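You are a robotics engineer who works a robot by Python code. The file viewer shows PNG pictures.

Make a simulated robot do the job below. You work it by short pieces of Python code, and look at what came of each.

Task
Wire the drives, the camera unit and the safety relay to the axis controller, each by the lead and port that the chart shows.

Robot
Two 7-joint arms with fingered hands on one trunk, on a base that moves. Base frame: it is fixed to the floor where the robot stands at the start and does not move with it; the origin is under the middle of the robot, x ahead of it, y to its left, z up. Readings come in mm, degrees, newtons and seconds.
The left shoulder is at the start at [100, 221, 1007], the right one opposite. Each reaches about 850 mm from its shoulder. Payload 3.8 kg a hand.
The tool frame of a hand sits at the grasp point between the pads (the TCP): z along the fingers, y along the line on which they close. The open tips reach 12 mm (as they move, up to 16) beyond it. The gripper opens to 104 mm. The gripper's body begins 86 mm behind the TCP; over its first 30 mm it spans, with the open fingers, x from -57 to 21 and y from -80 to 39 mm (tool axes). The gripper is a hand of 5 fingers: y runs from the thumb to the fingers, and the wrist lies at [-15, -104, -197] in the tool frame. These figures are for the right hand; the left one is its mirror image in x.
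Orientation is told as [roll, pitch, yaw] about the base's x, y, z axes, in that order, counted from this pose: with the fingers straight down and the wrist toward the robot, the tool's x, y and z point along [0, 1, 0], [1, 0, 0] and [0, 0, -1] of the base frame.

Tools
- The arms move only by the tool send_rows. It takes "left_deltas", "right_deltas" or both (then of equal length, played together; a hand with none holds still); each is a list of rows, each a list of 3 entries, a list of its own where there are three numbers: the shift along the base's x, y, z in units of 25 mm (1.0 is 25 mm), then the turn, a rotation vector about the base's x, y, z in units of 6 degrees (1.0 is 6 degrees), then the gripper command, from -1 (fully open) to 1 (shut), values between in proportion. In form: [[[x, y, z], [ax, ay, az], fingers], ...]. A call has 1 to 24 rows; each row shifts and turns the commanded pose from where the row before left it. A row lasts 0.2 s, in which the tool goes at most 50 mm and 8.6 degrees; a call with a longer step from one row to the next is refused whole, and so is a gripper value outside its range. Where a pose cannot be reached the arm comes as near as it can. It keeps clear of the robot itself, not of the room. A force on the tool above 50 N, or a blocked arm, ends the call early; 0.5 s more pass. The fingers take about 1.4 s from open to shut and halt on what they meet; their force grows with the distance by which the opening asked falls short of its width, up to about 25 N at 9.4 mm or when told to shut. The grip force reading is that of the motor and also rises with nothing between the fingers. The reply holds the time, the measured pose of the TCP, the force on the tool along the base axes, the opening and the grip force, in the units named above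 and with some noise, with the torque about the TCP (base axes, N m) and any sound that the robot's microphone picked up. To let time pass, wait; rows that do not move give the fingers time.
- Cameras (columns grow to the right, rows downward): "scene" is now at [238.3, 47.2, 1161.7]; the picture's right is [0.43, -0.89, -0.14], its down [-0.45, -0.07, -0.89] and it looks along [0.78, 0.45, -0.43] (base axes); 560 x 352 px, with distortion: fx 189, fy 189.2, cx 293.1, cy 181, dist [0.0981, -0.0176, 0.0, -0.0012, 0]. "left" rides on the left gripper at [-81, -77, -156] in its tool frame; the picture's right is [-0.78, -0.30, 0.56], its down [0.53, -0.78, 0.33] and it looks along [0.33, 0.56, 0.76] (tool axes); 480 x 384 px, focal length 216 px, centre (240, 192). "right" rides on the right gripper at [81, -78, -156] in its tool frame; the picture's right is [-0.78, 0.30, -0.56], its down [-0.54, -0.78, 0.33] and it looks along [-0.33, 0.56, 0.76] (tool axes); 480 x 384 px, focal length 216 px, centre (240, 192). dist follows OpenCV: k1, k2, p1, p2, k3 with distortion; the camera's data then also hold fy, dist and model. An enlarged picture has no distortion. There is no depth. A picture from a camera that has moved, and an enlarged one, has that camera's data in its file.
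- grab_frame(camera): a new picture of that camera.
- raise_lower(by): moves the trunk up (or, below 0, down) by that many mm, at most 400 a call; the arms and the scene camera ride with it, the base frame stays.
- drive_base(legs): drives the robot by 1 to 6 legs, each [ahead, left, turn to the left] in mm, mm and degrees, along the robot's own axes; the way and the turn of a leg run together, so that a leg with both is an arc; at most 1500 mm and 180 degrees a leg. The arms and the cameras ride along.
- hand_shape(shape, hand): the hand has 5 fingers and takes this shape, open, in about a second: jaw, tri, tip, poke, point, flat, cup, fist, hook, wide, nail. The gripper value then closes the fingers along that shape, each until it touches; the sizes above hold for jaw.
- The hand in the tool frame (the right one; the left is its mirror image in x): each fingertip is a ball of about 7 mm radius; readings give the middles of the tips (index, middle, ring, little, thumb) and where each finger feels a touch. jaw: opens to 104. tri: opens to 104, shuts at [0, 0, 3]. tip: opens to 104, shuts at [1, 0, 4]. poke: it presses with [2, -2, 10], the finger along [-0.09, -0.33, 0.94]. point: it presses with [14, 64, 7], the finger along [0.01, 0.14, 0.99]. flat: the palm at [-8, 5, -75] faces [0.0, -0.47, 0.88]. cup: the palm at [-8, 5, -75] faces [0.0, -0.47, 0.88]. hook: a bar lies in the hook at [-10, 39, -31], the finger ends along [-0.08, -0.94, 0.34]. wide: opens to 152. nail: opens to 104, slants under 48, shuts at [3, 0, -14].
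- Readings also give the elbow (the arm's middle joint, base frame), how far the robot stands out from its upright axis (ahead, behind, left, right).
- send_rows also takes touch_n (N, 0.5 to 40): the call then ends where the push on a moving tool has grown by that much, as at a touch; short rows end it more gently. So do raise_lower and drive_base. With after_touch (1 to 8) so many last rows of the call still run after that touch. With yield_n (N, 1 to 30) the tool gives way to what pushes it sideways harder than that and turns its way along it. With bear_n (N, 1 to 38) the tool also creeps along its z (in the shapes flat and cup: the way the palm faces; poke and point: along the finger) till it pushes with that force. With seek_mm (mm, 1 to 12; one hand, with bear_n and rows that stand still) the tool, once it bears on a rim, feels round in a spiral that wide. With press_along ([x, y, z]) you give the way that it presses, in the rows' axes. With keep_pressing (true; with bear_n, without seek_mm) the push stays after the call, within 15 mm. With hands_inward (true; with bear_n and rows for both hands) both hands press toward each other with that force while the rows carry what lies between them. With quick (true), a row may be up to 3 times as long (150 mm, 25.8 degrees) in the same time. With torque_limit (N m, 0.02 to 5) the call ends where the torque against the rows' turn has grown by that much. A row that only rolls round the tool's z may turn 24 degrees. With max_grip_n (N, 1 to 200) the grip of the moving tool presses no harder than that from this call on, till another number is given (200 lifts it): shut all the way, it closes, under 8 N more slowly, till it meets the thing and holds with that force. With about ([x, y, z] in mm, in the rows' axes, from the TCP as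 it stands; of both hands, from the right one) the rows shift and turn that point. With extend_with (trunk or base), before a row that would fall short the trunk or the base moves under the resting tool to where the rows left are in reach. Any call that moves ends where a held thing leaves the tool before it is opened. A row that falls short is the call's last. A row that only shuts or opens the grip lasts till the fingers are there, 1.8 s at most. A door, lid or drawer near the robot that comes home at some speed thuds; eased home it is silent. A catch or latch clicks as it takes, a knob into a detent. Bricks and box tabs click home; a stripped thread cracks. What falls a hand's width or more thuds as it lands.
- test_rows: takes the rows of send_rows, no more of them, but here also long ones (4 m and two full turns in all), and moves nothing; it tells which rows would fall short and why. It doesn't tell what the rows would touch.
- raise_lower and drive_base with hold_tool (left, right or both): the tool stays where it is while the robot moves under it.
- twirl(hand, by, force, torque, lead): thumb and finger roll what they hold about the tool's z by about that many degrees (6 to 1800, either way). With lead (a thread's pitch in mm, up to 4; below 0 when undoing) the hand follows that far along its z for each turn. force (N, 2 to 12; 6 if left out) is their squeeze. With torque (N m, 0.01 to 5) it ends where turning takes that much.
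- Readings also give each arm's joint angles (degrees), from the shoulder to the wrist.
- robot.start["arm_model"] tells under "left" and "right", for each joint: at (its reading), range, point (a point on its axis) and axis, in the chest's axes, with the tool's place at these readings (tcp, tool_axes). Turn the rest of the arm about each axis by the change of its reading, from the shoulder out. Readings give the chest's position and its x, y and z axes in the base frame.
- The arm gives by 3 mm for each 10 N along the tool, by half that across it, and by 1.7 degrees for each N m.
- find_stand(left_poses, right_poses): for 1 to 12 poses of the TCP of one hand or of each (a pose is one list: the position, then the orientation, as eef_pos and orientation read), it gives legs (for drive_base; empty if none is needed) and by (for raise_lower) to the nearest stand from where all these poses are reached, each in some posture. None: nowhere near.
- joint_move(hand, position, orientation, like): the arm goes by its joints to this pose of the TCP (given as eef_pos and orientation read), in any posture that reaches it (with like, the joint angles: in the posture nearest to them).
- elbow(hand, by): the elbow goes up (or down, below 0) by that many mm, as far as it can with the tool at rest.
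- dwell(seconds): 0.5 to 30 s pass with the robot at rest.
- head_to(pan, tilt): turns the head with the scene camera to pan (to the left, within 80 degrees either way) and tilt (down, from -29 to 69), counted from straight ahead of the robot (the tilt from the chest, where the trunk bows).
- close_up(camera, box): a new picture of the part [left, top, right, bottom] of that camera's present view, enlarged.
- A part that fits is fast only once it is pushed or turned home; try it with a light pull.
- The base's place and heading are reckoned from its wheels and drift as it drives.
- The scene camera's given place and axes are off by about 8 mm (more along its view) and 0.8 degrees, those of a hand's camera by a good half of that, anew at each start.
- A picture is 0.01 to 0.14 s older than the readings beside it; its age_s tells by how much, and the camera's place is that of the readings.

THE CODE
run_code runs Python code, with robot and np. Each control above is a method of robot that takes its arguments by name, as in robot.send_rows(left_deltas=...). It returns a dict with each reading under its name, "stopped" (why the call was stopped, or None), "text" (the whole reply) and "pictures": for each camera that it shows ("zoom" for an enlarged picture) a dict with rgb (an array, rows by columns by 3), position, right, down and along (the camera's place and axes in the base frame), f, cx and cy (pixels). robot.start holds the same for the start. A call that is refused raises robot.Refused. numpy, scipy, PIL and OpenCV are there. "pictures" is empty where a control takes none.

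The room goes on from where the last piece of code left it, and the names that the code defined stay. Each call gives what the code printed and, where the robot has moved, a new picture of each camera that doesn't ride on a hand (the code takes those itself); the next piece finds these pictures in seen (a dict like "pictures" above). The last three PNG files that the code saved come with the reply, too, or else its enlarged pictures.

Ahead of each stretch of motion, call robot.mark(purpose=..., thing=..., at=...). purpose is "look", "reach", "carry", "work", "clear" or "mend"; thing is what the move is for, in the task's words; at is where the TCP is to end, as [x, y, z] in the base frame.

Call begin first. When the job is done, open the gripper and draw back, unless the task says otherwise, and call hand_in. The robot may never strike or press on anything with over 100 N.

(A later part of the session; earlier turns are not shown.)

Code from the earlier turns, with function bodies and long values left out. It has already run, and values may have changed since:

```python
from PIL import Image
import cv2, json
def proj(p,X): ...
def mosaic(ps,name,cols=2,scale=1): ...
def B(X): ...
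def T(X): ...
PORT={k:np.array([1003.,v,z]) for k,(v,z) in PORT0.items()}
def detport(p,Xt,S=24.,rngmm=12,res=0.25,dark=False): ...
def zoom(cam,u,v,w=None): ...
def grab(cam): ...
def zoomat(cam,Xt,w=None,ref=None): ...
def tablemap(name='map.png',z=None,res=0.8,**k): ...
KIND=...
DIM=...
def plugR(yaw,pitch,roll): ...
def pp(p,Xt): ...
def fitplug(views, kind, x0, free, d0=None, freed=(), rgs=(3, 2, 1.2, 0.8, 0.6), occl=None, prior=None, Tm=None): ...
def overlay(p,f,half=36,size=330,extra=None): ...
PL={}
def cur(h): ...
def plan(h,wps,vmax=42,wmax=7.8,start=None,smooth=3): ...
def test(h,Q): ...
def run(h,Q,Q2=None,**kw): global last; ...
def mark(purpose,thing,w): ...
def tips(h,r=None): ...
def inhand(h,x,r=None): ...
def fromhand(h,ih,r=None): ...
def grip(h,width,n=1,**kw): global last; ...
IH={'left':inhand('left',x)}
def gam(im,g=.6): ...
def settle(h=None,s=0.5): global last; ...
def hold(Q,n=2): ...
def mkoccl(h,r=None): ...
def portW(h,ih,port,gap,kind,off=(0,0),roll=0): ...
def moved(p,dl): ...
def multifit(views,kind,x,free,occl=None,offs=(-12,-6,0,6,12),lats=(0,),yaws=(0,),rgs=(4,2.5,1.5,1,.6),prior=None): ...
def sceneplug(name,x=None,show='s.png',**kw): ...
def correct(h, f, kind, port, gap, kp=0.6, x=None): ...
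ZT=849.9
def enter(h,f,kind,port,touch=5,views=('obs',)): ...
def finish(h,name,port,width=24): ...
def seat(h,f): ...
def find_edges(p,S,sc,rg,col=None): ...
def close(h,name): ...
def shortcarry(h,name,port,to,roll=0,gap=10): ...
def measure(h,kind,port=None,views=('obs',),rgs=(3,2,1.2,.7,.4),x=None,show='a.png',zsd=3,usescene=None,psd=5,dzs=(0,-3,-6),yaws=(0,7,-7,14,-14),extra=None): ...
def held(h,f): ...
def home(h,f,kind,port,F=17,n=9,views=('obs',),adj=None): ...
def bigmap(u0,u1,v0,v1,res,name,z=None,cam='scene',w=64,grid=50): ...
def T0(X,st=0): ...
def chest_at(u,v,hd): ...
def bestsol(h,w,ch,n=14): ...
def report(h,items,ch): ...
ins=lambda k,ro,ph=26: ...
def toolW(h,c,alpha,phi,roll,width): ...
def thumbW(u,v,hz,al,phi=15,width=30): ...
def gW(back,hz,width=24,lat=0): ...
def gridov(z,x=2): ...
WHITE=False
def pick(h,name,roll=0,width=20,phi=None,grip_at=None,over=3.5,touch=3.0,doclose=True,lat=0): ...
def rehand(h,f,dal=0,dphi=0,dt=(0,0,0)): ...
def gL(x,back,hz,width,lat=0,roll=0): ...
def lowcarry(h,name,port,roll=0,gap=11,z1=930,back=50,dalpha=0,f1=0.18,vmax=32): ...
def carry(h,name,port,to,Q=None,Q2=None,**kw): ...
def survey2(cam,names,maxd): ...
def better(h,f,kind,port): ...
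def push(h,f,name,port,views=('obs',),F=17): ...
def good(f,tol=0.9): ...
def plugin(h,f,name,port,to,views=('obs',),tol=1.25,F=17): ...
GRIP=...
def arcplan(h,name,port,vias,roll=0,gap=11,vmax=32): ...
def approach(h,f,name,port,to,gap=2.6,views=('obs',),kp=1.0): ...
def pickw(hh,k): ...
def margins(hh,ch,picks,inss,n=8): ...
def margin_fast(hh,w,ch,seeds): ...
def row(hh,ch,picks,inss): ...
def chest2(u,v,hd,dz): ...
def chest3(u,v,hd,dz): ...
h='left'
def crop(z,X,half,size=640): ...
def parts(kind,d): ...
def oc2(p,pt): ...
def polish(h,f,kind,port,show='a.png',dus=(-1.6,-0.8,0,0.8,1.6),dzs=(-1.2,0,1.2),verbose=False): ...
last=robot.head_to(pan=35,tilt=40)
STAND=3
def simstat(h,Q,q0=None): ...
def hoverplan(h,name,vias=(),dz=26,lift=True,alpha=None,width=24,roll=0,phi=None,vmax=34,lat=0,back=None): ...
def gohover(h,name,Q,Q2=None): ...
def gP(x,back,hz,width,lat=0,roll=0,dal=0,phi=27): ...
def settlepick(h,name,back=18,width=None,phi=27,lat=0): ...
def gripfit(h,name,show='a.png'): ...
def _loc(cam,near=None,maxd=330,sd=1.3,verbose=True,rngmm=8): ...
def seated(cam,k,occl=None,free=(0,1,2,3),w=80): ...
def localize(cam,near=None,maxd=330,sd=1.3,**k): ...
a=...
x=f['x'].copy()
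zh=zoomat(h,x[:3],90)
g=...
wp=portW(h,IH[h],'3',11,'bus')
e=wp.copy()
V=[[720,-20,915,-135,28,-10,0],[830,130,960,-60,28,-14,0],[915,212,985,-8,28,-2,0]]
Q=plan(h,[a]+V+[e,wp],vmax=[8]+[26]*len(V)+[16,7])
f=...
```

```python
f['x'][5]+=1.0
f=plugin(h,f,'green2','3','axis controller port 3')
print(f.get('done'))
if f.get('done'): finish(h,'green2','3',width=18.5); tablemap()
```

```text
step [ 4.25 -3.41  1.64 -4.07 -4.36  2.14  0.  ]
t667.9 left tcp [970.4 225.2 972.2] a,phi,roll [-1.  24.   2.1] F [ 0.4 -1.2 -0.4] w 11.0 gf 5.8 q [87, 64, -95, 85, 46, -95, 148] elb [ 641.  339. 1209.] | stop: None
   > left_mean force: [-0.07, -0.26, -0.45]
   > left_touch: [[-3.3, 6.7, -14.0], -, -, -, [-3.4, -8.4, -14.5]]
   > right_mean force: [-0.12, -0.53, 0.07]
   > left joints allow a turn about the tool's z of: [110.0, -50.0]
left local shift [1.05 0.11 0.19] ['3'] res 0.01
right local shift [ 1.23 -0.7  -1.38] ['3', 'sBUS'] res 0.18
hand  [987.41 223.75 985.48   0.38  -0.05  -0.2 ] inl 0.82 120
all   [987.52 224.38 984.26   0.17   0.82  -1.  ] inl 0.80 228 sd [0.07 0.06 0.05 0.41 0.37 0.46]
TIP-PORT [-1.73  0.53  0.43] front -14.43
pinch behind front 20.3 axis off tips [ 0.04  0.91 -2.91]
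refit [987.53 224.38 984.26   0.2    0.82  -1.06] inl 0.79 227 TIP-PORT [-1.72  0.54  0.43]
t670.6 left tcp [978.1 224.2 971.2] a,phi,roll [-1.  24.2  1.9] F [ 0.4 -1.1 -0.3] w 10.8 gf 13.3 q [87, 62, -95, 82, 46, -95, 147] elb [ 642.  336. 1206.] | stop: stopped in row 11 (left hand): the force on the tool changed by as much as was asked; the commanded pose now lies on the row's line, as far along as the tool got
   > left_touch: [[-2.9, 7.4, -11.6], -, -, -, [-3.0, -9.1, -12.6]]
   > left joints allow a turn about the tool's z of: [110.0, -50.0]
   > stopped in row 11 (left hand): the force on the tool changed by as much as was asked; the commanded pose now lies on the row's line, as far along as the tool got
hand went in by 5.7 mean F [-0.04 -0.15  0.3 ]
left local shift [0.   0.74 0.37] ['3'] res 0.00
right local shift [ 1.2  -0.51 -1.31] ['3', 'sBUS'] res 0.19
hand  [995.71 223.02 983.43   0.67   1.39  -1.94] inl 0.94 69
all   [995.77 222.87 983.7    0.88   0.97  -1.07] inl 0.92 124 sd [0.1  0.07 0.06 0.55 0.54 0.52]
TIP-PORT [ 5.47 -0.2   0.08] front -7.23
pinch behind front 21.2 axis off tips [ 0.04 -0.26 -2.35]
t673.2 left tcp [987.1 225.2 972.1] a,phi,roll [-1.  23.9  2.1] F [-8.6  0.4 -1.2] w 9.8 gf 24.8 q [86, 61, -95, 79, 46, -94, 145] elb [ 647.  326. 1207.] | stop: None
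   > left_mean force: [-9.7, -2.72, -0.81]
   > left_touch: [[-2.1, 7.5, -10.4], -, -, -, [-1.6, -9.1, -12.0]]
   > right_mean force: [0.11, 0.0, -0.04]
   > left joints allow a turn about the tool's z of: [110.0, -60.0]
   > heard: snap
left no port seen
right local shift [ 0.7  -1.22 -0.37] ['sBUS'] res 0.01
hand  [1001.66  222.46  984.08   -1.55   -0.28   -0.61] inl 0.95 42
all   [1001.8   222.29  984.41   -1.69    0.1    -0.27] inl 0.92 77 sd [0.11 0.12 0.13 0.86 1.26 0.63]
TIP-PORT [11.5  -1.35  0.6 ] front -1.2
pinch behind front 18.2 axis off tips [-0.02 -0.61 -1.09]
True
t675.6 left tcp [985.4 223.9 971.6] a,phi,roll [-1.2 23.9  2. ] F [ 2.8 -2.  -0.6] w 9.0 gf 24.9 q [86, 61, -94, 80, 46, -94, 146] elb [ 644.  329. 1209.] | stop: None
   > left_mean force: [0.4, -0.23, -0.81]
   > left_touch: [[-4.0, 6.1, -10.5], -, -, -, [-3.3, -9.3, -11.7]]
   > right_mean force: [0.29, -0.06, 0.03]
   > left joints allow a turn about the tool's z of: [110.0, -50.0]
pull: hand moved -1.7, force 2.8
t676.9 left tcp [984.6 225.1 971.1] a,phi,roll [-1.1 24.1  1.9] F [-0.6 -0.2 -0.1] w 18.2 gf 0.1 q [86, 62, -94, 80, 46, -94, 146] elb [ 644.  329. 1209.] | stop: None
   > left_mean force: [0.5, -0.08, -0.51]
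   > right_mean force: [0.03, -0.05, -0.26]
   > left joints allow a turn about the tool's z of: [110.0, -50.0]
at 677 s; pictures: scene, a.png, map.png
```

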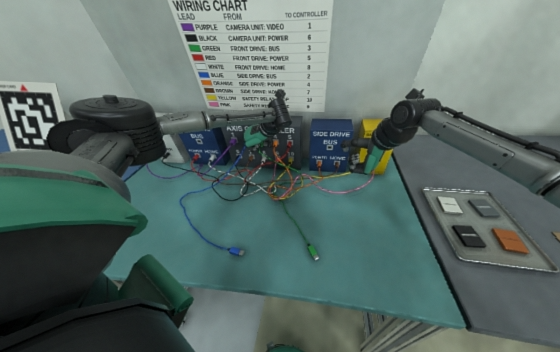

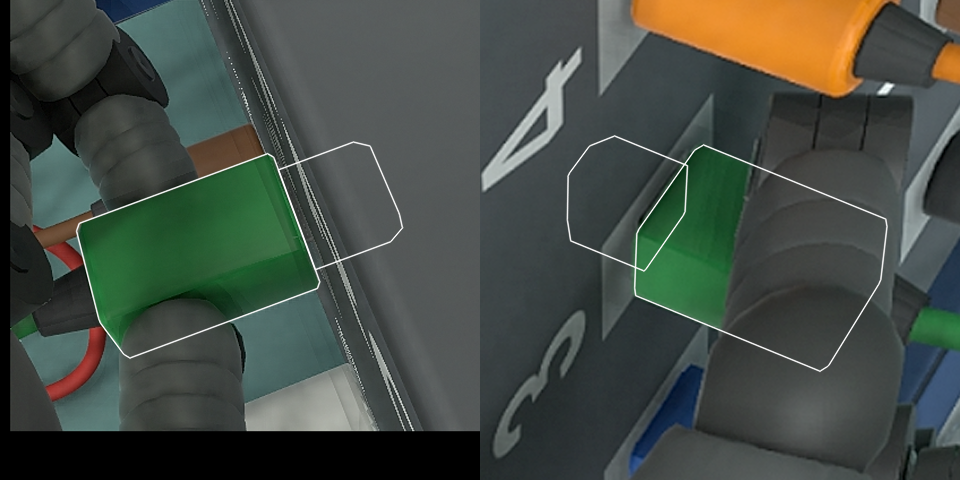

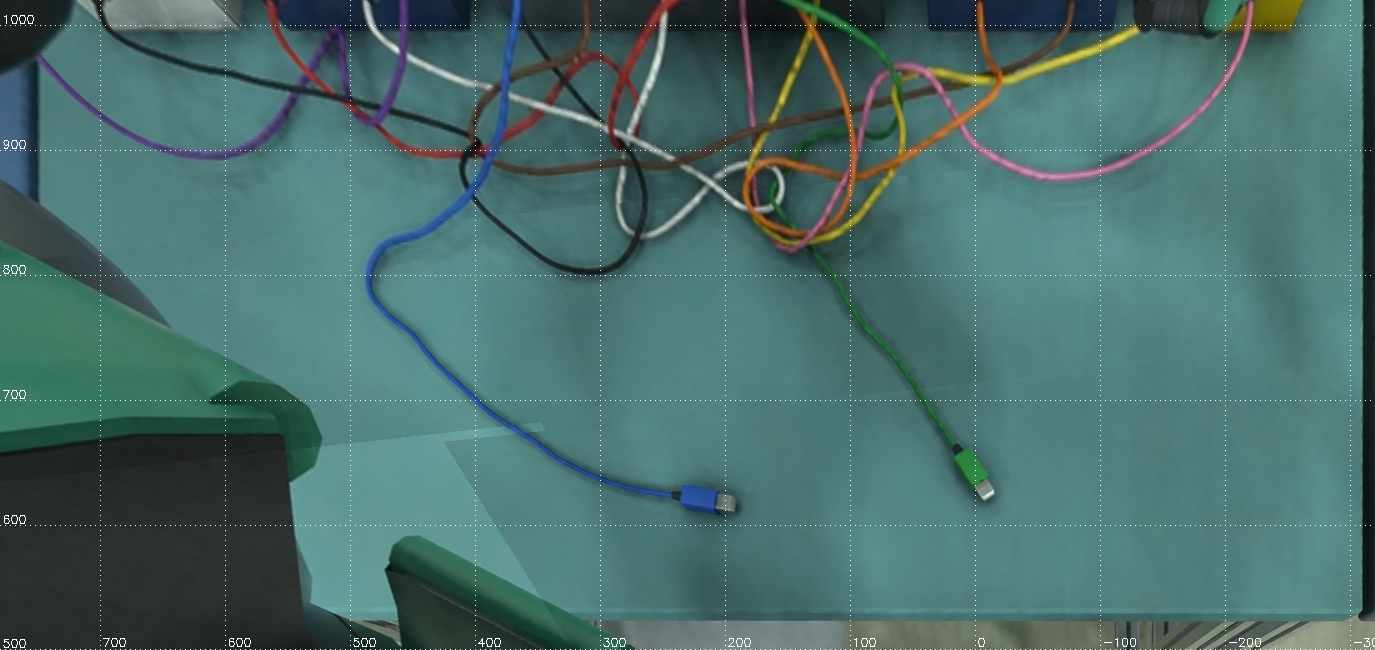

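```python
def gripfit(h,name,show='a.png'):
    kind=KIND[name[:-1]]; x=PL[name].copy(); mid=tips(h)[[0,4]].mean(0); R=plugR(*x[3:]); x[:3]+=R[:,1]*((mid-x[:3])@R[:,1])
    zh=zoomat(h,x[:3]-R[:,0]*2,90); x0=x.copy(); oc=mkoccl(h); free=[0,1,2,3,4]+([] if kind in('jack','barrel') else [5])
    pr=lambda xx,dd:np.r_[xx[4]/3,xx[5]/3,((xx[:3]-plugR(*xx[3:])[:,0]*GRIP)[2]-x0[2])/0.5]
    f=multifit([zh],kind,x,free,occl=oc,offs=(-2,2),lats=(-1.5,1.5),rgs=(2.5,1.5,1,.6,.4),prior=pr)
    f=multifit([zh],kind,f['x'],free,occl=oc,offs=(-1.6,0,1.6,3),rgs=(.9,.6,.4),prior=pr)
    IH[h]=inhand(h,f['x']); print('grip',f['x'],'inl %.2f'%f['inl'],f['n'],'in hand',IH[h][0],'yaw rel',((f['x'][3]-cur(h)[3]+180)%360-180).round(1))
    if show: Image.fromarray(gam(overlay(zh,f,size=480,half=32,extra='w' if WHITE else None),.8)).save(show)
    return f
fb=sceneplug('green1',(634,-3,-147),show=None,yaws=(-6,0,6),offs=(-5,0,5),lats=(-3,0,3))
Q=hoverplan(h,'green1',[[840,130,970,-58,27,-16,24]],alpha=-147,width=24,phi=28,dz=24,back=17); print(simstat(h,Q))
f=gohover(h,'green1',Q)
if f is not None and f['inl']>0.8: f=pick(h,'green1',width=24,phi=28,grip_at=17)
if f.get('held'):
    wp=portW(h,IH[h],'fBUS',11,'bus'); c=cur(h); a=c.copy(); a[2]+=22; e=wp.copy(); e[0]-=16; e[1]-=6; e[2]+=2
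    for V in ([[690,70,905,-118,28,-14,0],[790,220,935,-55,28,-16,0],[865,370,950,-10,28,-3,0]],):
        Q=plan(h,[a]+V+[e,wp],vmax=[8]+[26]*len(V)+[14,7]); print(wp,simstat(h,Q))
```

```text
green1 scene [ 633.04   -3.77  856.5  -147.08] inl 0.64 163
{'n': 27, 'err': np.float64(0.4), 'j6': -21, 'step': 13, 'marg': 16, 'q': array([  73.,   82., -105.,  123.,   97.,  -21.,    2.])}
t683.5 left tcp [642.4   2.3 871.6] a,phi,roll [-147.4   28.1    0.1] F [0.5 0.1 0.3] w 23.1 gf 0.1 q [70, 82, -102, 123, 97, -21, 2] elb [ 574.  417. 1198.] | stop: None
   > left_mean force: [0.23, -0.05, 0.25]
   > right_mean force: [0.29, -0.16, 0.25]
   > left joints allow a turn about the tool's z of: [0.0, 0.0]
green1 hand [ 631.41   -3.1   856.5  -146.95] inl 0.95 133
t686.5 left tcp [642.    3.6 844.4] a,phi,roll [-146.7   27.8   -0.3] F [0.5 0.8 1.4] w 23.2 gf 0.1 q [67, 80, -103, 120, 96, -18, 1] elb [ 579.  406. 1192.] | stop: stopped in row 13 (left hand): the force on the tool changed by as much as was asked; the commanded pose now lies on the row's line, as far along as the tool got
   > left_touch: [-, [12.1, 0.9, -23.7], -, -, -]
   > left joints allow a turn about the tool's z of: [0.0, 0.0]
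   > stopped in row 13 (left hand): the force on the tool changed by as much as was asked; the commanded pose now lies on the row's line, as far along as the tool got
ball heights [7.53 9.36]
t688.8 left tcp [642.5   3.9 843. ] a,phi,roll [-146.7   27.9   -0.2] F [0.5 0.  3.6] w 11.0 gf 13.4 q [67, 80, -103, 120, 96, -18, 1] elb [ 579.  406. 1192.] | stop: None
   > left_mean force: [-0.4, 0.71, 4.14]
   > left_touch: [[-1.8, 9.4, -10.5], -, -, -, [-3.1, -9.1, -13.6]]
   > right_mean force: [0.09, -0.13, 0.04]
   > left joints allow a turn about the tool's z of: [0.0, 0.0]
t689.3 left tcp [642.5   3.9 843. ] a,phi,roll [-146.7   27.9   -0.2] F [-0.1  1.7  4.1] w 11.0 gf 13.0 q [67, 80, -103, 120, 96, -18, 1] elb [ 579.  406. 1192.] | stop: None
   > left_mean force: [0.27, 0.86, 3.28]
   > left_touch: [[-2.9, 8.9, -9.3], -, -, -, [-3.9, -9.2, -13.5]]
   > right_mean force: [-0.09, 0.4, 0.26]
ball heights [6.81 8.3 ]
grip [ 632.46   -1.09  857.23 -147.77    2.1    -0.37] inl 0.98 109 in hand [-16.47  -1.4   -7.38] yaw rel -1.1
pinch behind front 14.7 axis off tips [ 0.02 -0.08 -0.77]
[-3.9, 11.9, -13.5] [-3.3, -14.3, -15.4]
[967.66 485.23 955.4    1.06  25.81   0.21   0.  ] {'n': 37, 'err': np.float64(0.5), 'j6': -18, 'step': 10, 'marg': 14, 'q': array([ 84.,  87., -99.,  75.,  47., -68., 131.])}
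at 689 s; pictures: scene, a.png
```

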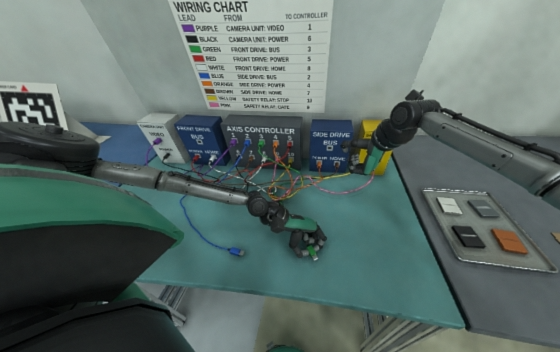

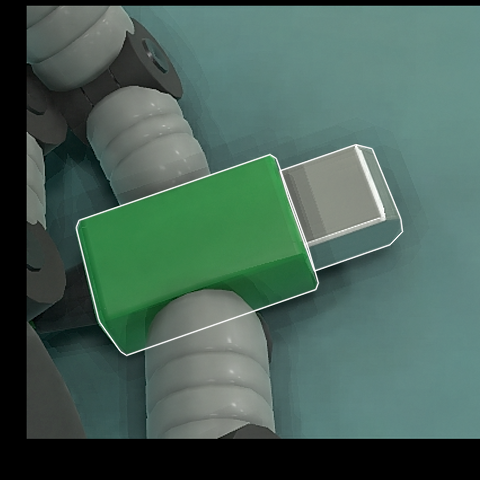

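```python
t=test(h,Q); k=int(np.argmax(Q[:,1]>=385)); print(k,Q[k])
if 'every row' in t['text']:
    mark('carry','green lead plug to front drive BUS',portW(h,IH[h],'fBUS',-12.7,'bus'))
    run(h,Q[:k+1]); Ft=np.linalg.norm(last['left_force']); print('pull',Ft)
    if Ft<3:
        run(h,hold(np.r_[[cur(h)],Q[k+1:]],3),touch_n=4)
        if not last['stopped']: f=measure(h,'bus','fBUS',dzs=(0,-3,-6,3))
    tablemap()
```

```text
every row is in reach
left fingertips at the last pose, as now bent (base frame): [[707.0, 793.0, 970.0], [684.0, 768.0, 1004.0], [668.0, 760.0, 1003.0], [656.0, 754.0, 1003.0], [715.0, 768.0, 970.0]]
24 [877.94 386.31 951.1   -8.35  27.67  -2.52   0.  ]
t694.5 left tcp [878.  386.2 950.2] a,phi,roll [-8.4 27.7 -2.4] F [-0.5 -0.2 -0.8] w 10.9 gf 6.1 q [80, 102, -96, 110, 40, -72, 143] elb [ 492.  461. 1236.] | stop: None
   > left_touch: [[-2.6, 8.3, -14.0], -, -, -, [-4.0, -8.6, -15.3]]
   > left joints allow a turn about the tool's z of: [360.0, -60.0]
pull 0.9797958971132713
t700.8 left tcp [968.2 485.4 956.3] a,phi,roll [ 0.9 25.8  0. ] F [-0.6 -0.3 -1.2] w 11.6 gf 5.8 q [79, 88, -92, 75, 48, -68, 130] elb [ 555.  427. 1220.] | stop: None
   > left_mean force: [-0.46, -0.96, -0.42]
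   > left_touch: [[-4.4, 6.6, -14.5], -, -, -, [-1.7, -8.9, -13.7]]
   > right_mean force: [-0.38, 0.04, 0.11]
   > left joints allow a turn about the tool's z of: [150.0, -60.0]
left local shift [-4.9  -4.07 -2.07] ['fBUS'] res 0.02
right local shift [ 0.22 -0.32 -0.49] ['fBUS', 'sBUS'] res 0.35
hand  [979.47 484.44 976.78  13.22   8.08  -1.8 ] inl 0.81 101
all   [979.82 484.86 976.06  15.12   6.37  -0.77] inl 0.64 159 sd [0.09 0.09 0.1  0.73 1.21 1.05]
TIP-PORT [-15.89   0.08   6.19] front -28.08
pinch behind front 15.1 axis off tips [ 0.53 -3.38  3.3 ]
at 701 s; pictures: scene, a.png, map.png
```

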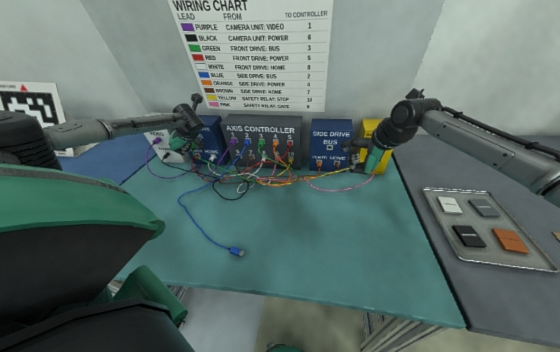

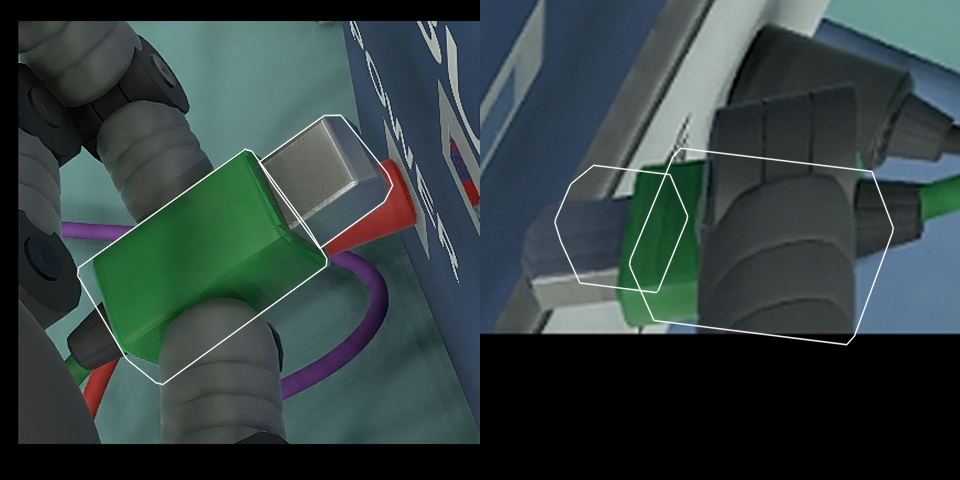

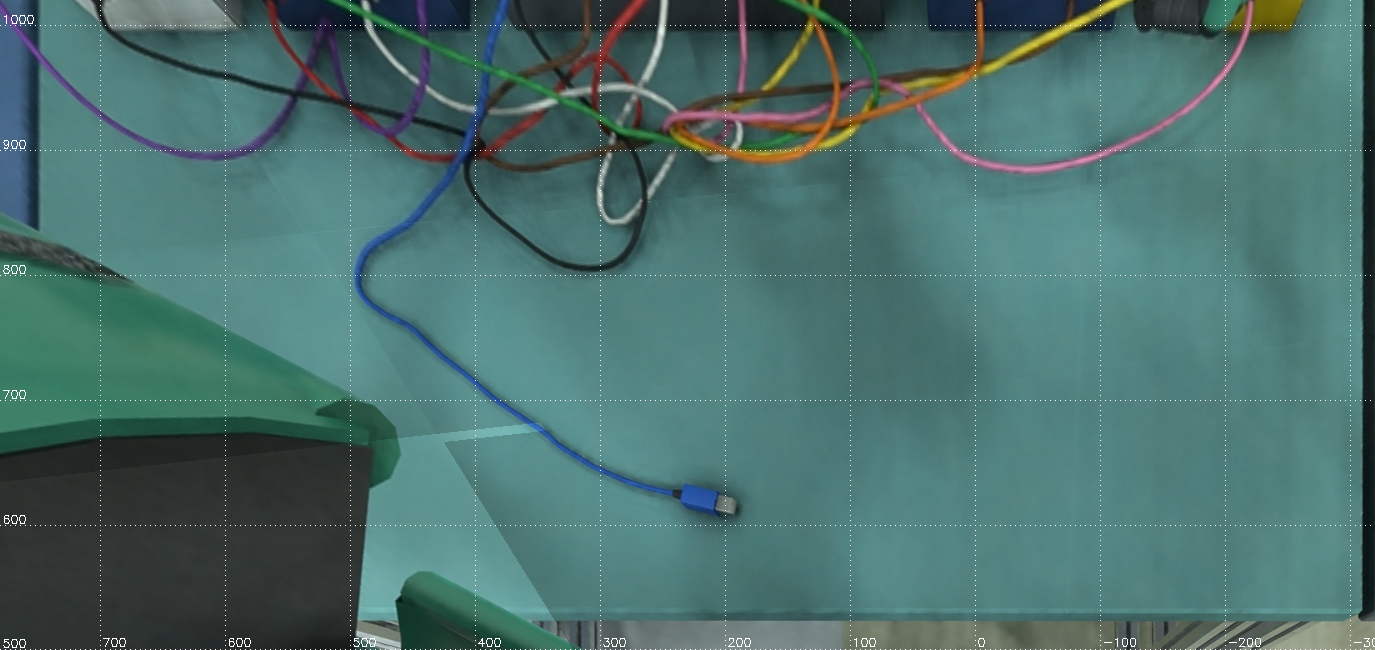

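```python
o=survey2('left',['fBUS'],330); print(list(o))
z=zoomat('left',PORT['fBUS']); ims=[]
for du in (-5,-2.5,0,2.5):
    d=detport(moved(z,np.array([du,0,0])),PORT['fBUS'],22.3,10); print(du,d['X']-PORT['fBUS'],d['w'],d['h'],d['q']); ims.append(cv2.resize(d['vis'],(300,300)))
mosaic(ims,'b.png',4)
oc=mkoccl(h); x=fromhand(h,IH[h]); c=x[:3]-plugR(*x[3:])[:,0]*15
zh=zoomat(h,x[:3],90); zr=zoomat('right',x[:3]+[0,0,5],64); zs=zoomat('scene',x[:3]+[-8,0,3],50)
best=None
for ya in (8,14,20):
    for pi in (12,20,28):
        x0=np.r_[0,0,0,ya,pi,0.]; x0[:3]=c+plugR(ya,pi,0)[:,0]*15
        g=fitplug([zh,zr],'bus',x0,[0,1,2,3,4,5],rgs=(4,3,2,1.4,1,.6),occl=oc); s=(2*g['inl']-1)*g['n']
        if best is None or s>best[0]: best=(s,g)
g=best[1]; print(g['x'],g['inl'],g['n']); seat(h,g)
mosaic([gam(overlay(z,g,size=450,half=34),.75) for z in (zh,zr,zs)],'a.png',3)
```

```text
['fBUS']
-5 [ 0.   -6.97  6.23] 21.572122433130044 22.41888978357042 0.055410452
-2.5 [ 0.    1.73 -7.02] 23.129960341942297 23.58903178604493 12.592514
0 [ 0.   -4.92  7.58] 21.146848175855734 21.513659748771065 12.987818
2.5 [ 0.   -8.55 -8.6 ] 22.245343185084252 23.157290424423966 0.030254586
[978.39 484.56 976.01   5.73  22.26  -7.57] 0.6598984771573604 197
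pinch behind front 14.4 axis off tips [ 0.32 -1.1  -0.52]
at 701 s; pictures: b.png, a.png
```

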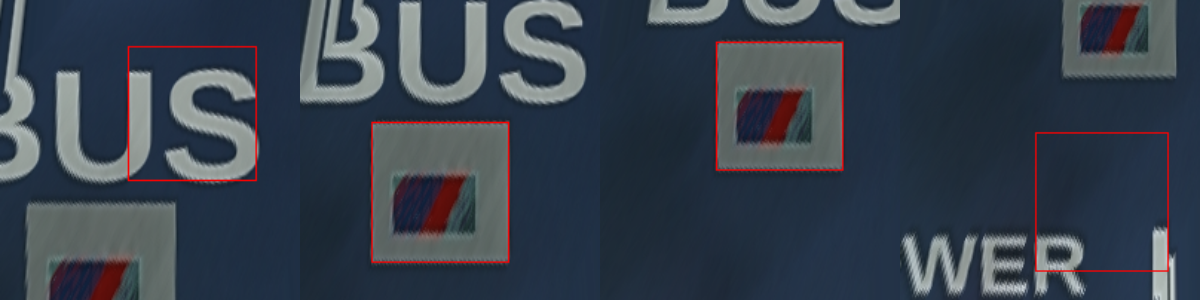

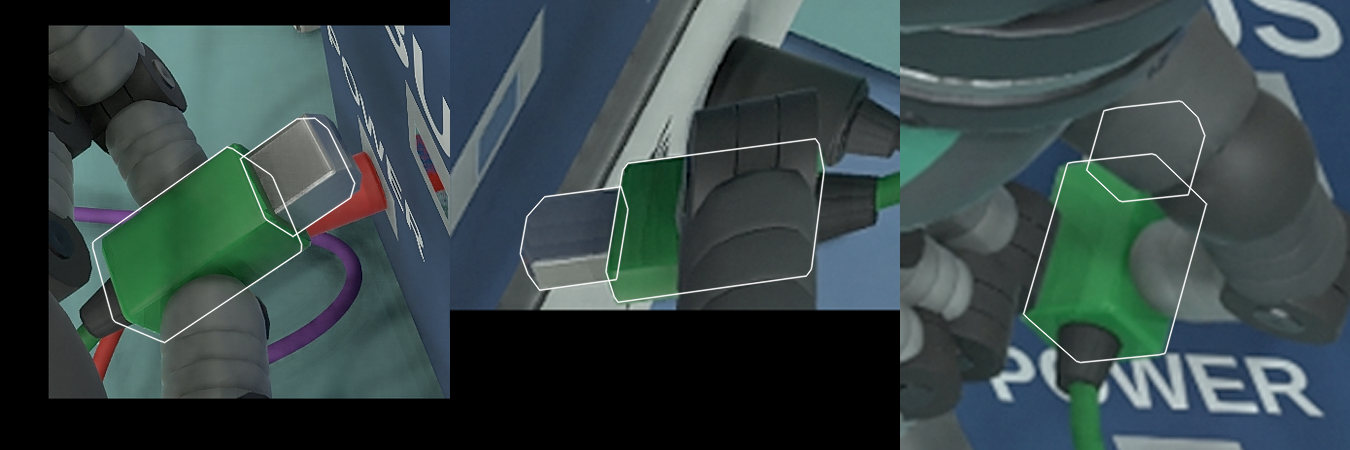

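```python
def survey2(cam,names,maxd):
    ref=grab(cam); H,W=ref['rgb'].shape[:2]; out={}; cu=T(ref['position'])[0]
    for k in names:
        X=B(PORT[k]); u,v=proj(ref,X); dist=np.linalg.norm(X-ref['position'])
        if not(8<u<W-8 and 8<v<H-8) or (X-ref['position'])@ref['along']<50 or dist>maxd or cu>1000: continue
        z=zoom(cam,u,v); best=None; graz=(1003-cu)/dist
        st=max(graz*3,0.2); dus=[0] if graz>0.6 else np.arange(-np.ceil(3.2/st),np.ceil(3.2/st)+1)*st
        for du in dus:
            if cu+du>1001.5: continue
            d=detport(moved(z,np.array([du,0,0])),PORT[k],22.3,6,dark=k in('VIDEO','cPOW'))
            e=abs(d['w']-22.3)+0.5*abs(d['h']-22.3)+0.1*abs(du)-0.05*min(d['q'],15)
            if d['ok'] and abs(d['w']-22.3)<0.9 and abs(d['h']-22.3)<1.6 and d['q']>1.5 and (best is None or e<best[0]): best=(e,d)
        if best: out[k]=dict(cam=cam,stand=STAND,p=z['raw'],port=k,px=best[1]['px'])
    return out
print(localize('left',PORT['fBUS'])[0])
c=cur(h); w1=toolW(h,[893,520,925],12,27,0,0); w2=toolW(h,[858,543,ZT+24],22,28,0,0); w3=toolW(h,[856,544,ZT+10],22,28,0,0)
Q=plan(h,[w1,w2,w3],vmax=[18,10,4]); print(simstat(h,Q)); t=test(h,Q)
if 'every row' in t['text']:
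    mark('mend','green lead plug',w3)
    k=int(np.argmax(Q[:,2]<w1[2]-12)); run(h,Q[:k+1])
    ex=np.repeat(w3[None],4,0); ex[:,2]-=np.arange(1,5)
    run(h,np.r_[[cur(h)],Q[k+1:],ex],touch_n=3.5); settle(h)
    print(tips(h)[[0,4]]-[0,0,ZT])
    mid=tips(h)[[0,4]].mean(0); x=np.r_[0,0,0,28,4,0.]; x[:3]=mid+[0,0,-1]+plugR(28,4,0)[:,0]*15
    zh=zoomat(h,x[:3],90); zs=zoomat('scene',x[:3]-[8,4,0],50); oc=mkoccl(h)
    g=multifit([zh],'bus',x,[0,1,2,3,4,5],occl=oc,offs=(-2,0,2),yaws=(-8,0,8),rgs=(3,2,1.4,1,.6,.4),prior=lambda xx,dd:np.r_[(xx[4]-4)/8,xx[5]/4,((xx[:3]-plugR(*xx[3:])[:,0]*15)[2]-mid[2]+1)/1.0]); print(g['x'],g['inl'],g['n'])
    mosaic([gam(overlay(z,g,size=480,half=36),.75) for z in (zh,zs)],'a.png',2)
```

```text
left local shift [-1.35  1.3   0.34] ['fBUS'] res 0.01
[-1.35  1.3   0.34]
{'n': 19, 'err': np.float64(0.3), 'j6': -66, 'step': 3, 'marg': 10, 'q': array([  68.,   90., -104.,   79.,   48.,  -66.,  162.])}
every row is in reach
left fingertips at the last pose, as now bent (base frame): [[580.0, 810.0, 860.0], [567.0, 778.0, 893.0], [555.0, 766.0, 891.0], [546.0, 755.0, 891.0], [597.0, 790.0, 860.0]]
t703.2 left tcp [888.  526.8 897.6] a,phi,roll [14.7 27.3 -0.1] F [ 0.2  0.2 -0.4] w 11.4 gf 5.7 q [71, 94, -97, 84, 46, -69, 151] elb [ 527.  448. 1226.] | stop: None
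   > left_touch: [[-3.4, 8.3, -13.6], -, -, -, [-2.7, -7.9, -13.6]]
   > left joints allow a turn about the tool's z of: [100.0, -70.0]
t707.5 left tcp [861.3 545.1 844.1] a,phi,roll [21.7 27.8  0.1] F [-0.  -0.3  1.1] w 10.0 gf 11.4 q [66, 90, -101, 79, 48, -66, 162] elb [ 543.  437. 1211.] | stop: stopped in row 14 (left hand): the force on the tool changed by as much as was asked; the commanded pose now lies on the row's line, as far along as the tool got
   > left_touch: [[-4.3, 6.9, -9.9], -, -, -, [-4.1, -8.6, -12.4]]
   > left joints allow a turn about the tool's z of: [110.0, -40.0]
   > stopped in row 14 (left hand): the force on the tool changed by as much as was asked; the commanded pose now lies on the row's line, as far along as the tool got
t708.0 left tcp [861.3 545.1 844.2] a,phi,roll [21.7 27.8  0.1] F [ 0.7 -1.1  0.3] w 9.8 gf 5.8 q [66, 90, -101, 79, 48, -66, 162] elb [ 543.  437. 1211.] | stop: None
   > left_mean force: [0.19, -0.52, 0.34]
   > left_touch: [[-4.1, 6.4, -12.5], -, -, -, [-3.3, -8.9, -13.0]]
   > right_mean force: [-0.09, -0.07, -0.14]
[[855.43 554.43   7.96]
 [862.64 530.18   9.44]]
[871.96 547.83 860.57  24.37   6.54  -4.2 ] 0.9532710280373832 107
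at 708 s; pictures: scene, a.png
```

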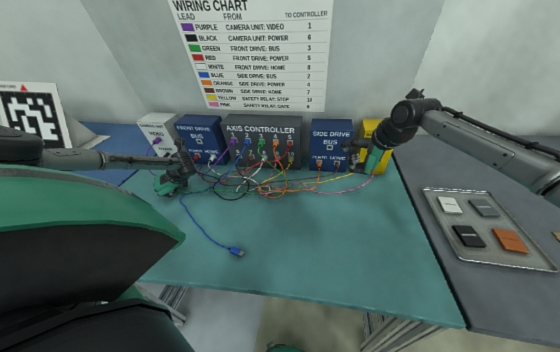

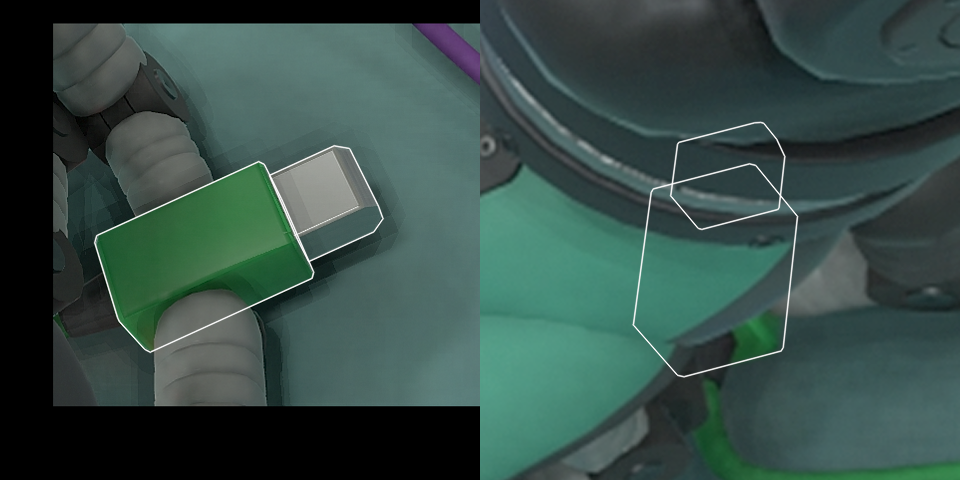

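```python
w=rehand(h,None,0,7,(0,0,0)); run(h,hold(plan(h,[w],wmax=3,smooth=2),1),bear_n=2.5,press_along=[0,0,-1])
grip(h,0,n=3,max_grip_n=200); 
x=g['x'].copy(); zh=zoomat(h,x[:3],90); mid=tips(h)[[0,4]].mean(0); oc=mkoccl(h)
g=multifit([zh],'bus',x,[0,1,2,3,4,5],occl=oc,offs=(-2,0,2),rgs=(3,2,1.4,1,.6,.4),prior=lambda xx,dd:np.r_[(xx[4]-5)/5,xx[5]/4,((xx[:3]-plugR(*xx[3:])[:,0]*15)[2]-mid[2]+0.5)/1.0]); print(g['x'],g['inl'],g['n']); seat(h,g)
IH[h]=inhand(h,g['x']); wp=portW(h,IH[h],'fBUS',11,'bus'); print(wp)
c=cur(h); a=c.copy(); a[2]+=20; b=c+(wp-c)*0.62; b[2]=wp[2]-22; e=wp.copy(); e[0]-=12; e[1]+=5
Q=plan(h,[a,b,e,wp],vmax=[8,18,14,7]); print(simstat(h,Q))
if g['inl']>0.85 and 20<wp[4]<36 and carry(h,'green1','fBUS','front drive BUS',Q=Q):
    f=measure(h,'bus','fBUS',views=('obs','scene'),dzs=(0,-3,3),psd=8)
```

```text
t710.8 left tcp [860.7 546.  844.6] a,phi,roll [21.9 34.3  0.5] F [-0.3 -1.3  1.8] w 9.9 gf 9.0 q [64, 91, -102, 82, 41, -65, 172] elb [ 536.  439. 1212.] | stop: None
   > left_touch: [[-3.3, 8.2, -11.0], -, -, -, [-3.3, -8.9, -13.2]]
   > left hand out of reach, approached as far as the arm can: row 4 (row 4: joint 7 at its end (1 is at the shoulder); short by 0.0 mm and 0.0 degrees)
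   > left joints allow a turn about the tool's z of: [120.0, 0.0]
t711.5 left tcp [861.1 545.9 844.5] a,phi,roll [21.9 34.4  0.3] F [-0.9 -0.4  0.5] w 9.9 gf 10.8 q [64, 91, -102, 82, 41, -65, 172] elb [ 537.  440. 1211.] | stop: None
   > left_mean force: [-0.38, -0.76, 1.04]
   > left_touch: [[-4.3, 6.6, -11.9], -, -, -, [-2.9, -8.4, -13.5]]
   > right_mean force: [-0.07, -0.18, 0.23]
   > left joints allow a turn about the tool's z of: [120.0, 0.0]
[872.91 551.29 858.2   26.98   2.1    1.17] 0.7964601769911505 113
pinch behind front 18.0 axis off tips [-0.25  0.57 -0.93]
[965.8  484.29 955.98  -5.1   32.41  -1.05   0.  ]
{'n': 16, 'err': np.float64(5.1), 'j6': -59, 'step': 44, 'marg': 0, 'q': array([ 117.,   94., -130.,   81.,   41.,  -59.,  133.])}
at 712 s; pictures: scene, 3517_zoom.png
```

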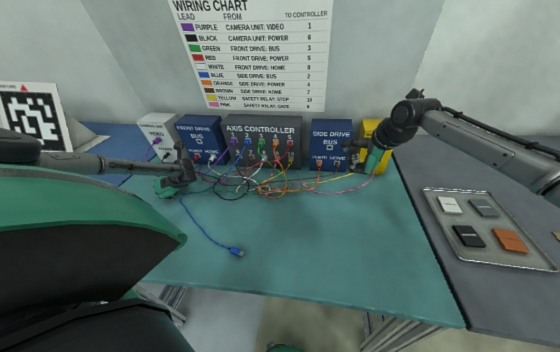

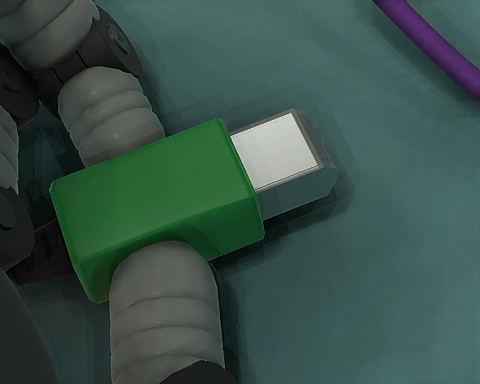

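```python
pr=lambda xx,dd:np.r_[(xx[4]-4)/4,xx[5]/3,((xx[:3]-plugR(*xx[3:])[:,0]*15)[2]-mid[2]+0.5)/1.0]
g2=multifit([zh],'bus',g['x'],[0,1,2,3,4,5],occl=oc,offs=(-3,-2,-1,0,1),rgs=(1,.7,.5,.4),prior=pr); print(g2['x'],g2['inl'],g2['n']); seat(h,g2)
IH[h]=inhand(h,g2['x']); wp=portW(h,IH[h],'fBUS',11,'bus'); print(wp)
c=cur(h); a=c.copy(); a[2]+=20; a[3]-=6; a[4]-=1; b=c+(wp-c)*0.62; b[2]=wp[2]-22; e=wp.copy(); e[0]-=12; e[1]+=5
Q=plan(h,[a,b,e,wp],vmax=[8,18,14,7]); q0=np.array(last['left_joint angles']); q0[6]-=3; print(simstat(h,Q[4:],q0)); test(h,Q)
Image.fromarray(gam(overlay(zh,g2,size=480,half=32),.75)).save('a.png')
```

```text
[872.91 551.46 857.94  26.98   1.49   0.35] 0.8392857142857143 112
pinch behind front 18.1 axis off tips [-0.33  0.7  -0.99]
[965.88 484.33 956.11  -5.1   32.95  -0.18   0.  ]
{'n': 12, 'err': np.float64(0.5), 'j6': -58, 'step': 5, 'marg': 3, 'q': array([ 73.,  93., -90.,  82.,  42., -58., 136.])}
every row is in reach
left fingertips at the last pose, as now bent (base frame): [[706.0, 791.0, 969.0], [675.0, 769.0, 1000.0], [659.0, 764.0, 996.0], [647.0, 759.0, 995.0], [711.0, 767.0, 970.0]]
at 713 s; pictures: scene, a.png
```

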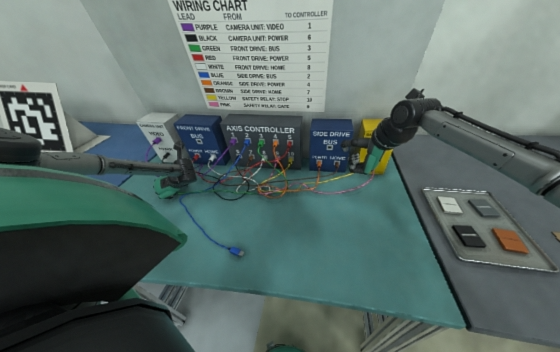

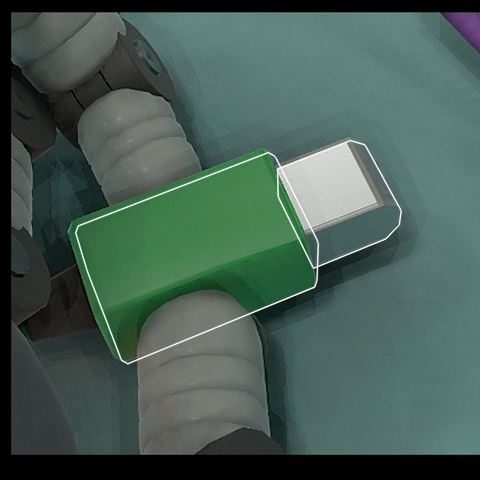

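```python
wp[4]=31; wp[3]=-4; e=wp.copy(); e[0]-=12; e[1]+=5; b=c+(wp-c)*0.62; b[2]=wp[2]-22
Q=plan(h,[a,b,e,wp],vmax=[8,18,14,7])
if carry(h,'green1','fBUS','front drive BUS',Q=Q):
    x=fromhand(h,IH[h]); x[4]+=5; x[2]+=1.5
    f=measure(h,'bus','fBUS',views=('obs','scene'),dzs=(0,-3,3),psd=8,x=x)
```

```text
t717.0 left tcp [966.  485.4 955.4] a,phi,roll [-3.9 31.3 -0.3] F [ 0.4 -0.4  0.1] w 9.9 gf 11.3 q [71, 92, -87, 81, 44, -60, 135] elb [ 537.  442. 1226.] | stop: None
   > left_mean force: [0.05, -0.34, -0.3]
   > left_touch: [[-4.0, 6.7, -13.0], -, -, -, [-2.2, -8.7, -15.2]]
   > right_mean force: [0.36, 0.25, 0.29]
   > left joints allow a turn about the tool's z of: [70.0, -80.0]
left local shift [-1.05  1.55  0.31] ['fBUS'] res 0.01
right local shift [ 0.19 -0.35 -0.46] ['fBUS', 'sBUS'] res 0.36
scene local shift [-0.01  0.55 -0.07] ['sBUS'] res 0.01
hand  [978.7  480.82 972.37  -4.28   5.04  -1.26] inl 0.83 115
all   [979.03 482.29 969.34  -3.67   3.78  -5.19] inl 0.66 241 sd [0.06 0.06 0.05 0.3  0.33 0.43]
TIP-PORT [-12.37  -0.97   1.27] front -25.01
pinch behind front 17.2 axis off tips [-0.   -0.78 -0.74]
at 717 s; pictures: scene, a.png
```

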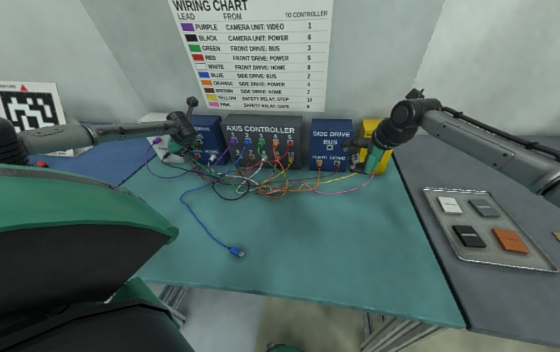

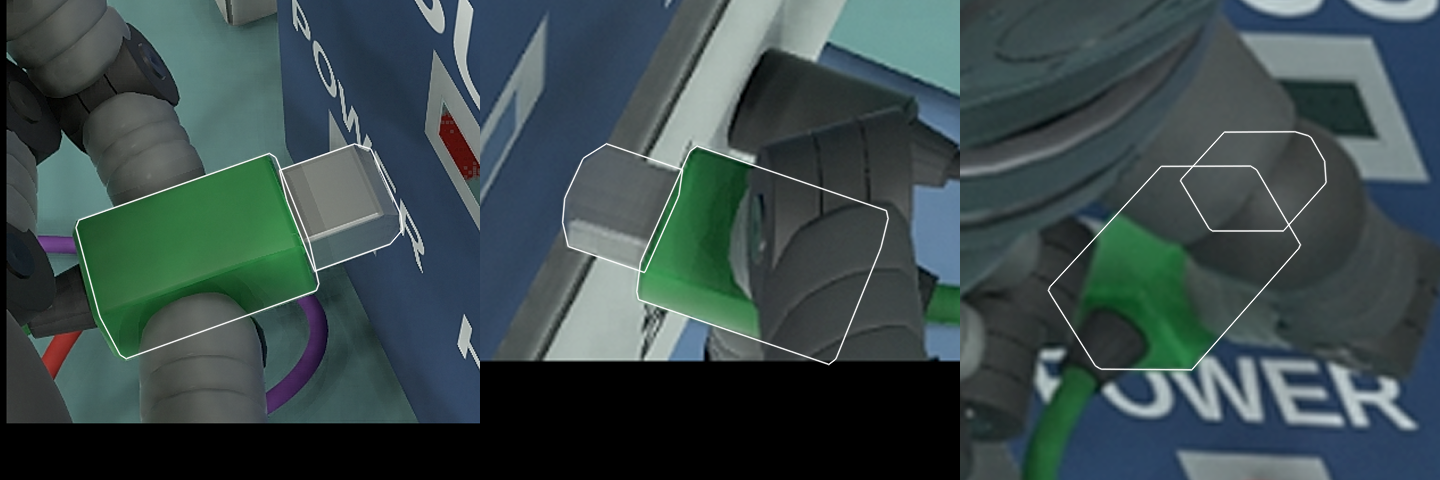

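```python
def approach(h,f,name,port,to,gap=2.6,views=('obs',),kp=1.0,gf=None):
    kind=KIND[name[:-1]]; IH[h]=inhand(h,f['x']); c=cur(h)
    if f['x'][4]>0: kp=min(kp,max(c[4]-21.5,0)/f['x'][4])
    w=correct(h,f,kind,port,gap,kp=kp); w[3]+=360*np.round((c[3]-w[3])/360); print('step',w-c)
    mark('work',name[:-1]+' lead plug into '+to,w[:3]+[gap+DIM[kind][3],0,0])
    run(h,hold(plan(h,[w],vmax=3.5,wmax=2.5),4))
    f=measure(h,kind,port,views=views,zsd=2,psd=3,dzs=(0,-2.5,2.5,-5)); IH[h]=inhand(h,f['x']); return f
f=measure(h,'bus','fBUS',dzs=(0,-2,2),psd=8,x=f['x'],yaws=(0,))
f=polish(h,f,'bus','fBUS',dus=(-0.8,0,0.8),dzs=(-1,0,1))
if f['inl']>0.78:
    f=approach(h,f,'green1','fBUS','front drive BUS',gap=2.6)
    f=polish(h,f,'bus','fBUS',dus=(-0.8,0,0.8),dzs=(-1,0,1))
```

```text
left local shift [-1.05  1.55  0.31] ['fBUS'] res 0.01
right local shift [ 0.19 -0.35 -0.46] ['fBUS', 'sBUS'] res 0.36
hand  [978.59 481.47 971.28  -4.83   6.26  -5.53] inl 0.83 115
all   [979.   482.24 969.61  -3.48   3.38  -7.54] inl 0.78 221 sd [0.06 0.06 0.05 0.31 0.39 0.45]
TIP-PORT [-12.39  -0.98   1.46] front -25.05
pinch behind front 17.2 axis off tips [-0.03 -0.89 -0.34]
polish du 0 [978.98 482.24 969.63  -3.46   3.35  -7.78] inl 0.78 222 TIP-PORT [-12.41  -0.98   1.47]
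at 717 s; pictures: a.png
```

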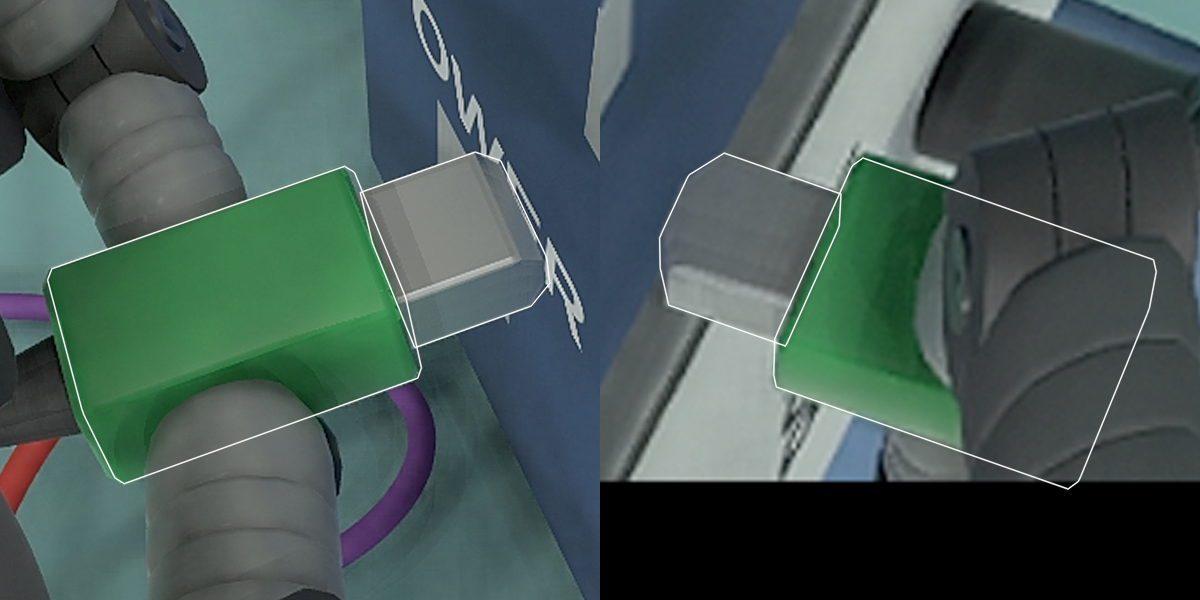

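```python
def inner(z,x,kind='bus',half=26,size=600):
    L,W,H,l,w,hh=DIM[kind]; R=plugR(*x[3:]); ctr=x[:3]-R[:,0]*5
    c=pp(z,ctr[None])[0]; sc=z['f']/np.linalg.norm(T(z['position'])-ctr); k=size/2/(half*sc)
    im=np.ascontiguousarray(gam(cv2.warpAffine(z['rgb'],np.array([[k,0,size/2-c[0]*k],[0,k,size/2-c[1]*k]]),(size,size),flags=cv2.INTER_CUBIC),.7))
    for (a,b,ww,h2) in ((-L+1,-1,W-.5,H-.5),(1,l-2,w-.3,hh-.3)):
        for sy in (-1,1):
            for sz in (-1,1):
                if sy==1 and sz==-1: continue
                P=np.array([[t,sy*ww/2,sz*h2/2] for t in np.linspace(a,b,7)])@R.T+x[:3]
                for q in (pp(z,P)-c)*k+size/2: cv2.circle(im,(int(round(q[0])),int(round(q[1]))),1,(255,60,60),-1)
    return im
ims=[]; G={}
for ro in (-1,-7.5):
    x0=f['x'].copy(); x0[5]=ro
    g=fitplug(f['views'],'bus',x0,[0,1,2,3,4],rgs=(1,.7,.5,.4),occl=mkoccl(h)); G[ro]=g; print(ro,g['x'],g['inl'],g['n'],g['x'][:3]+f['dh']+plugR(*g['x'][3:])[:,0]*12.7-PORT['fBUS'])
    ims+=[inner(z,g['x']) for z in f['views']]
mosaic(ims,'a.png',2)
```

```text
-1 [979.13 482.16 969.98  -4.98   6.08  -1.  ] 0.6487804878048781 205 [-12.33  -1.39   2.42]
-7.5 [979.   482.24 969.61  -3.48   3.38  -7.5 ] 0.7692307692307693 221 [-12.39  -0.98   1.46]
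at 717 s; pictures: a.png
```

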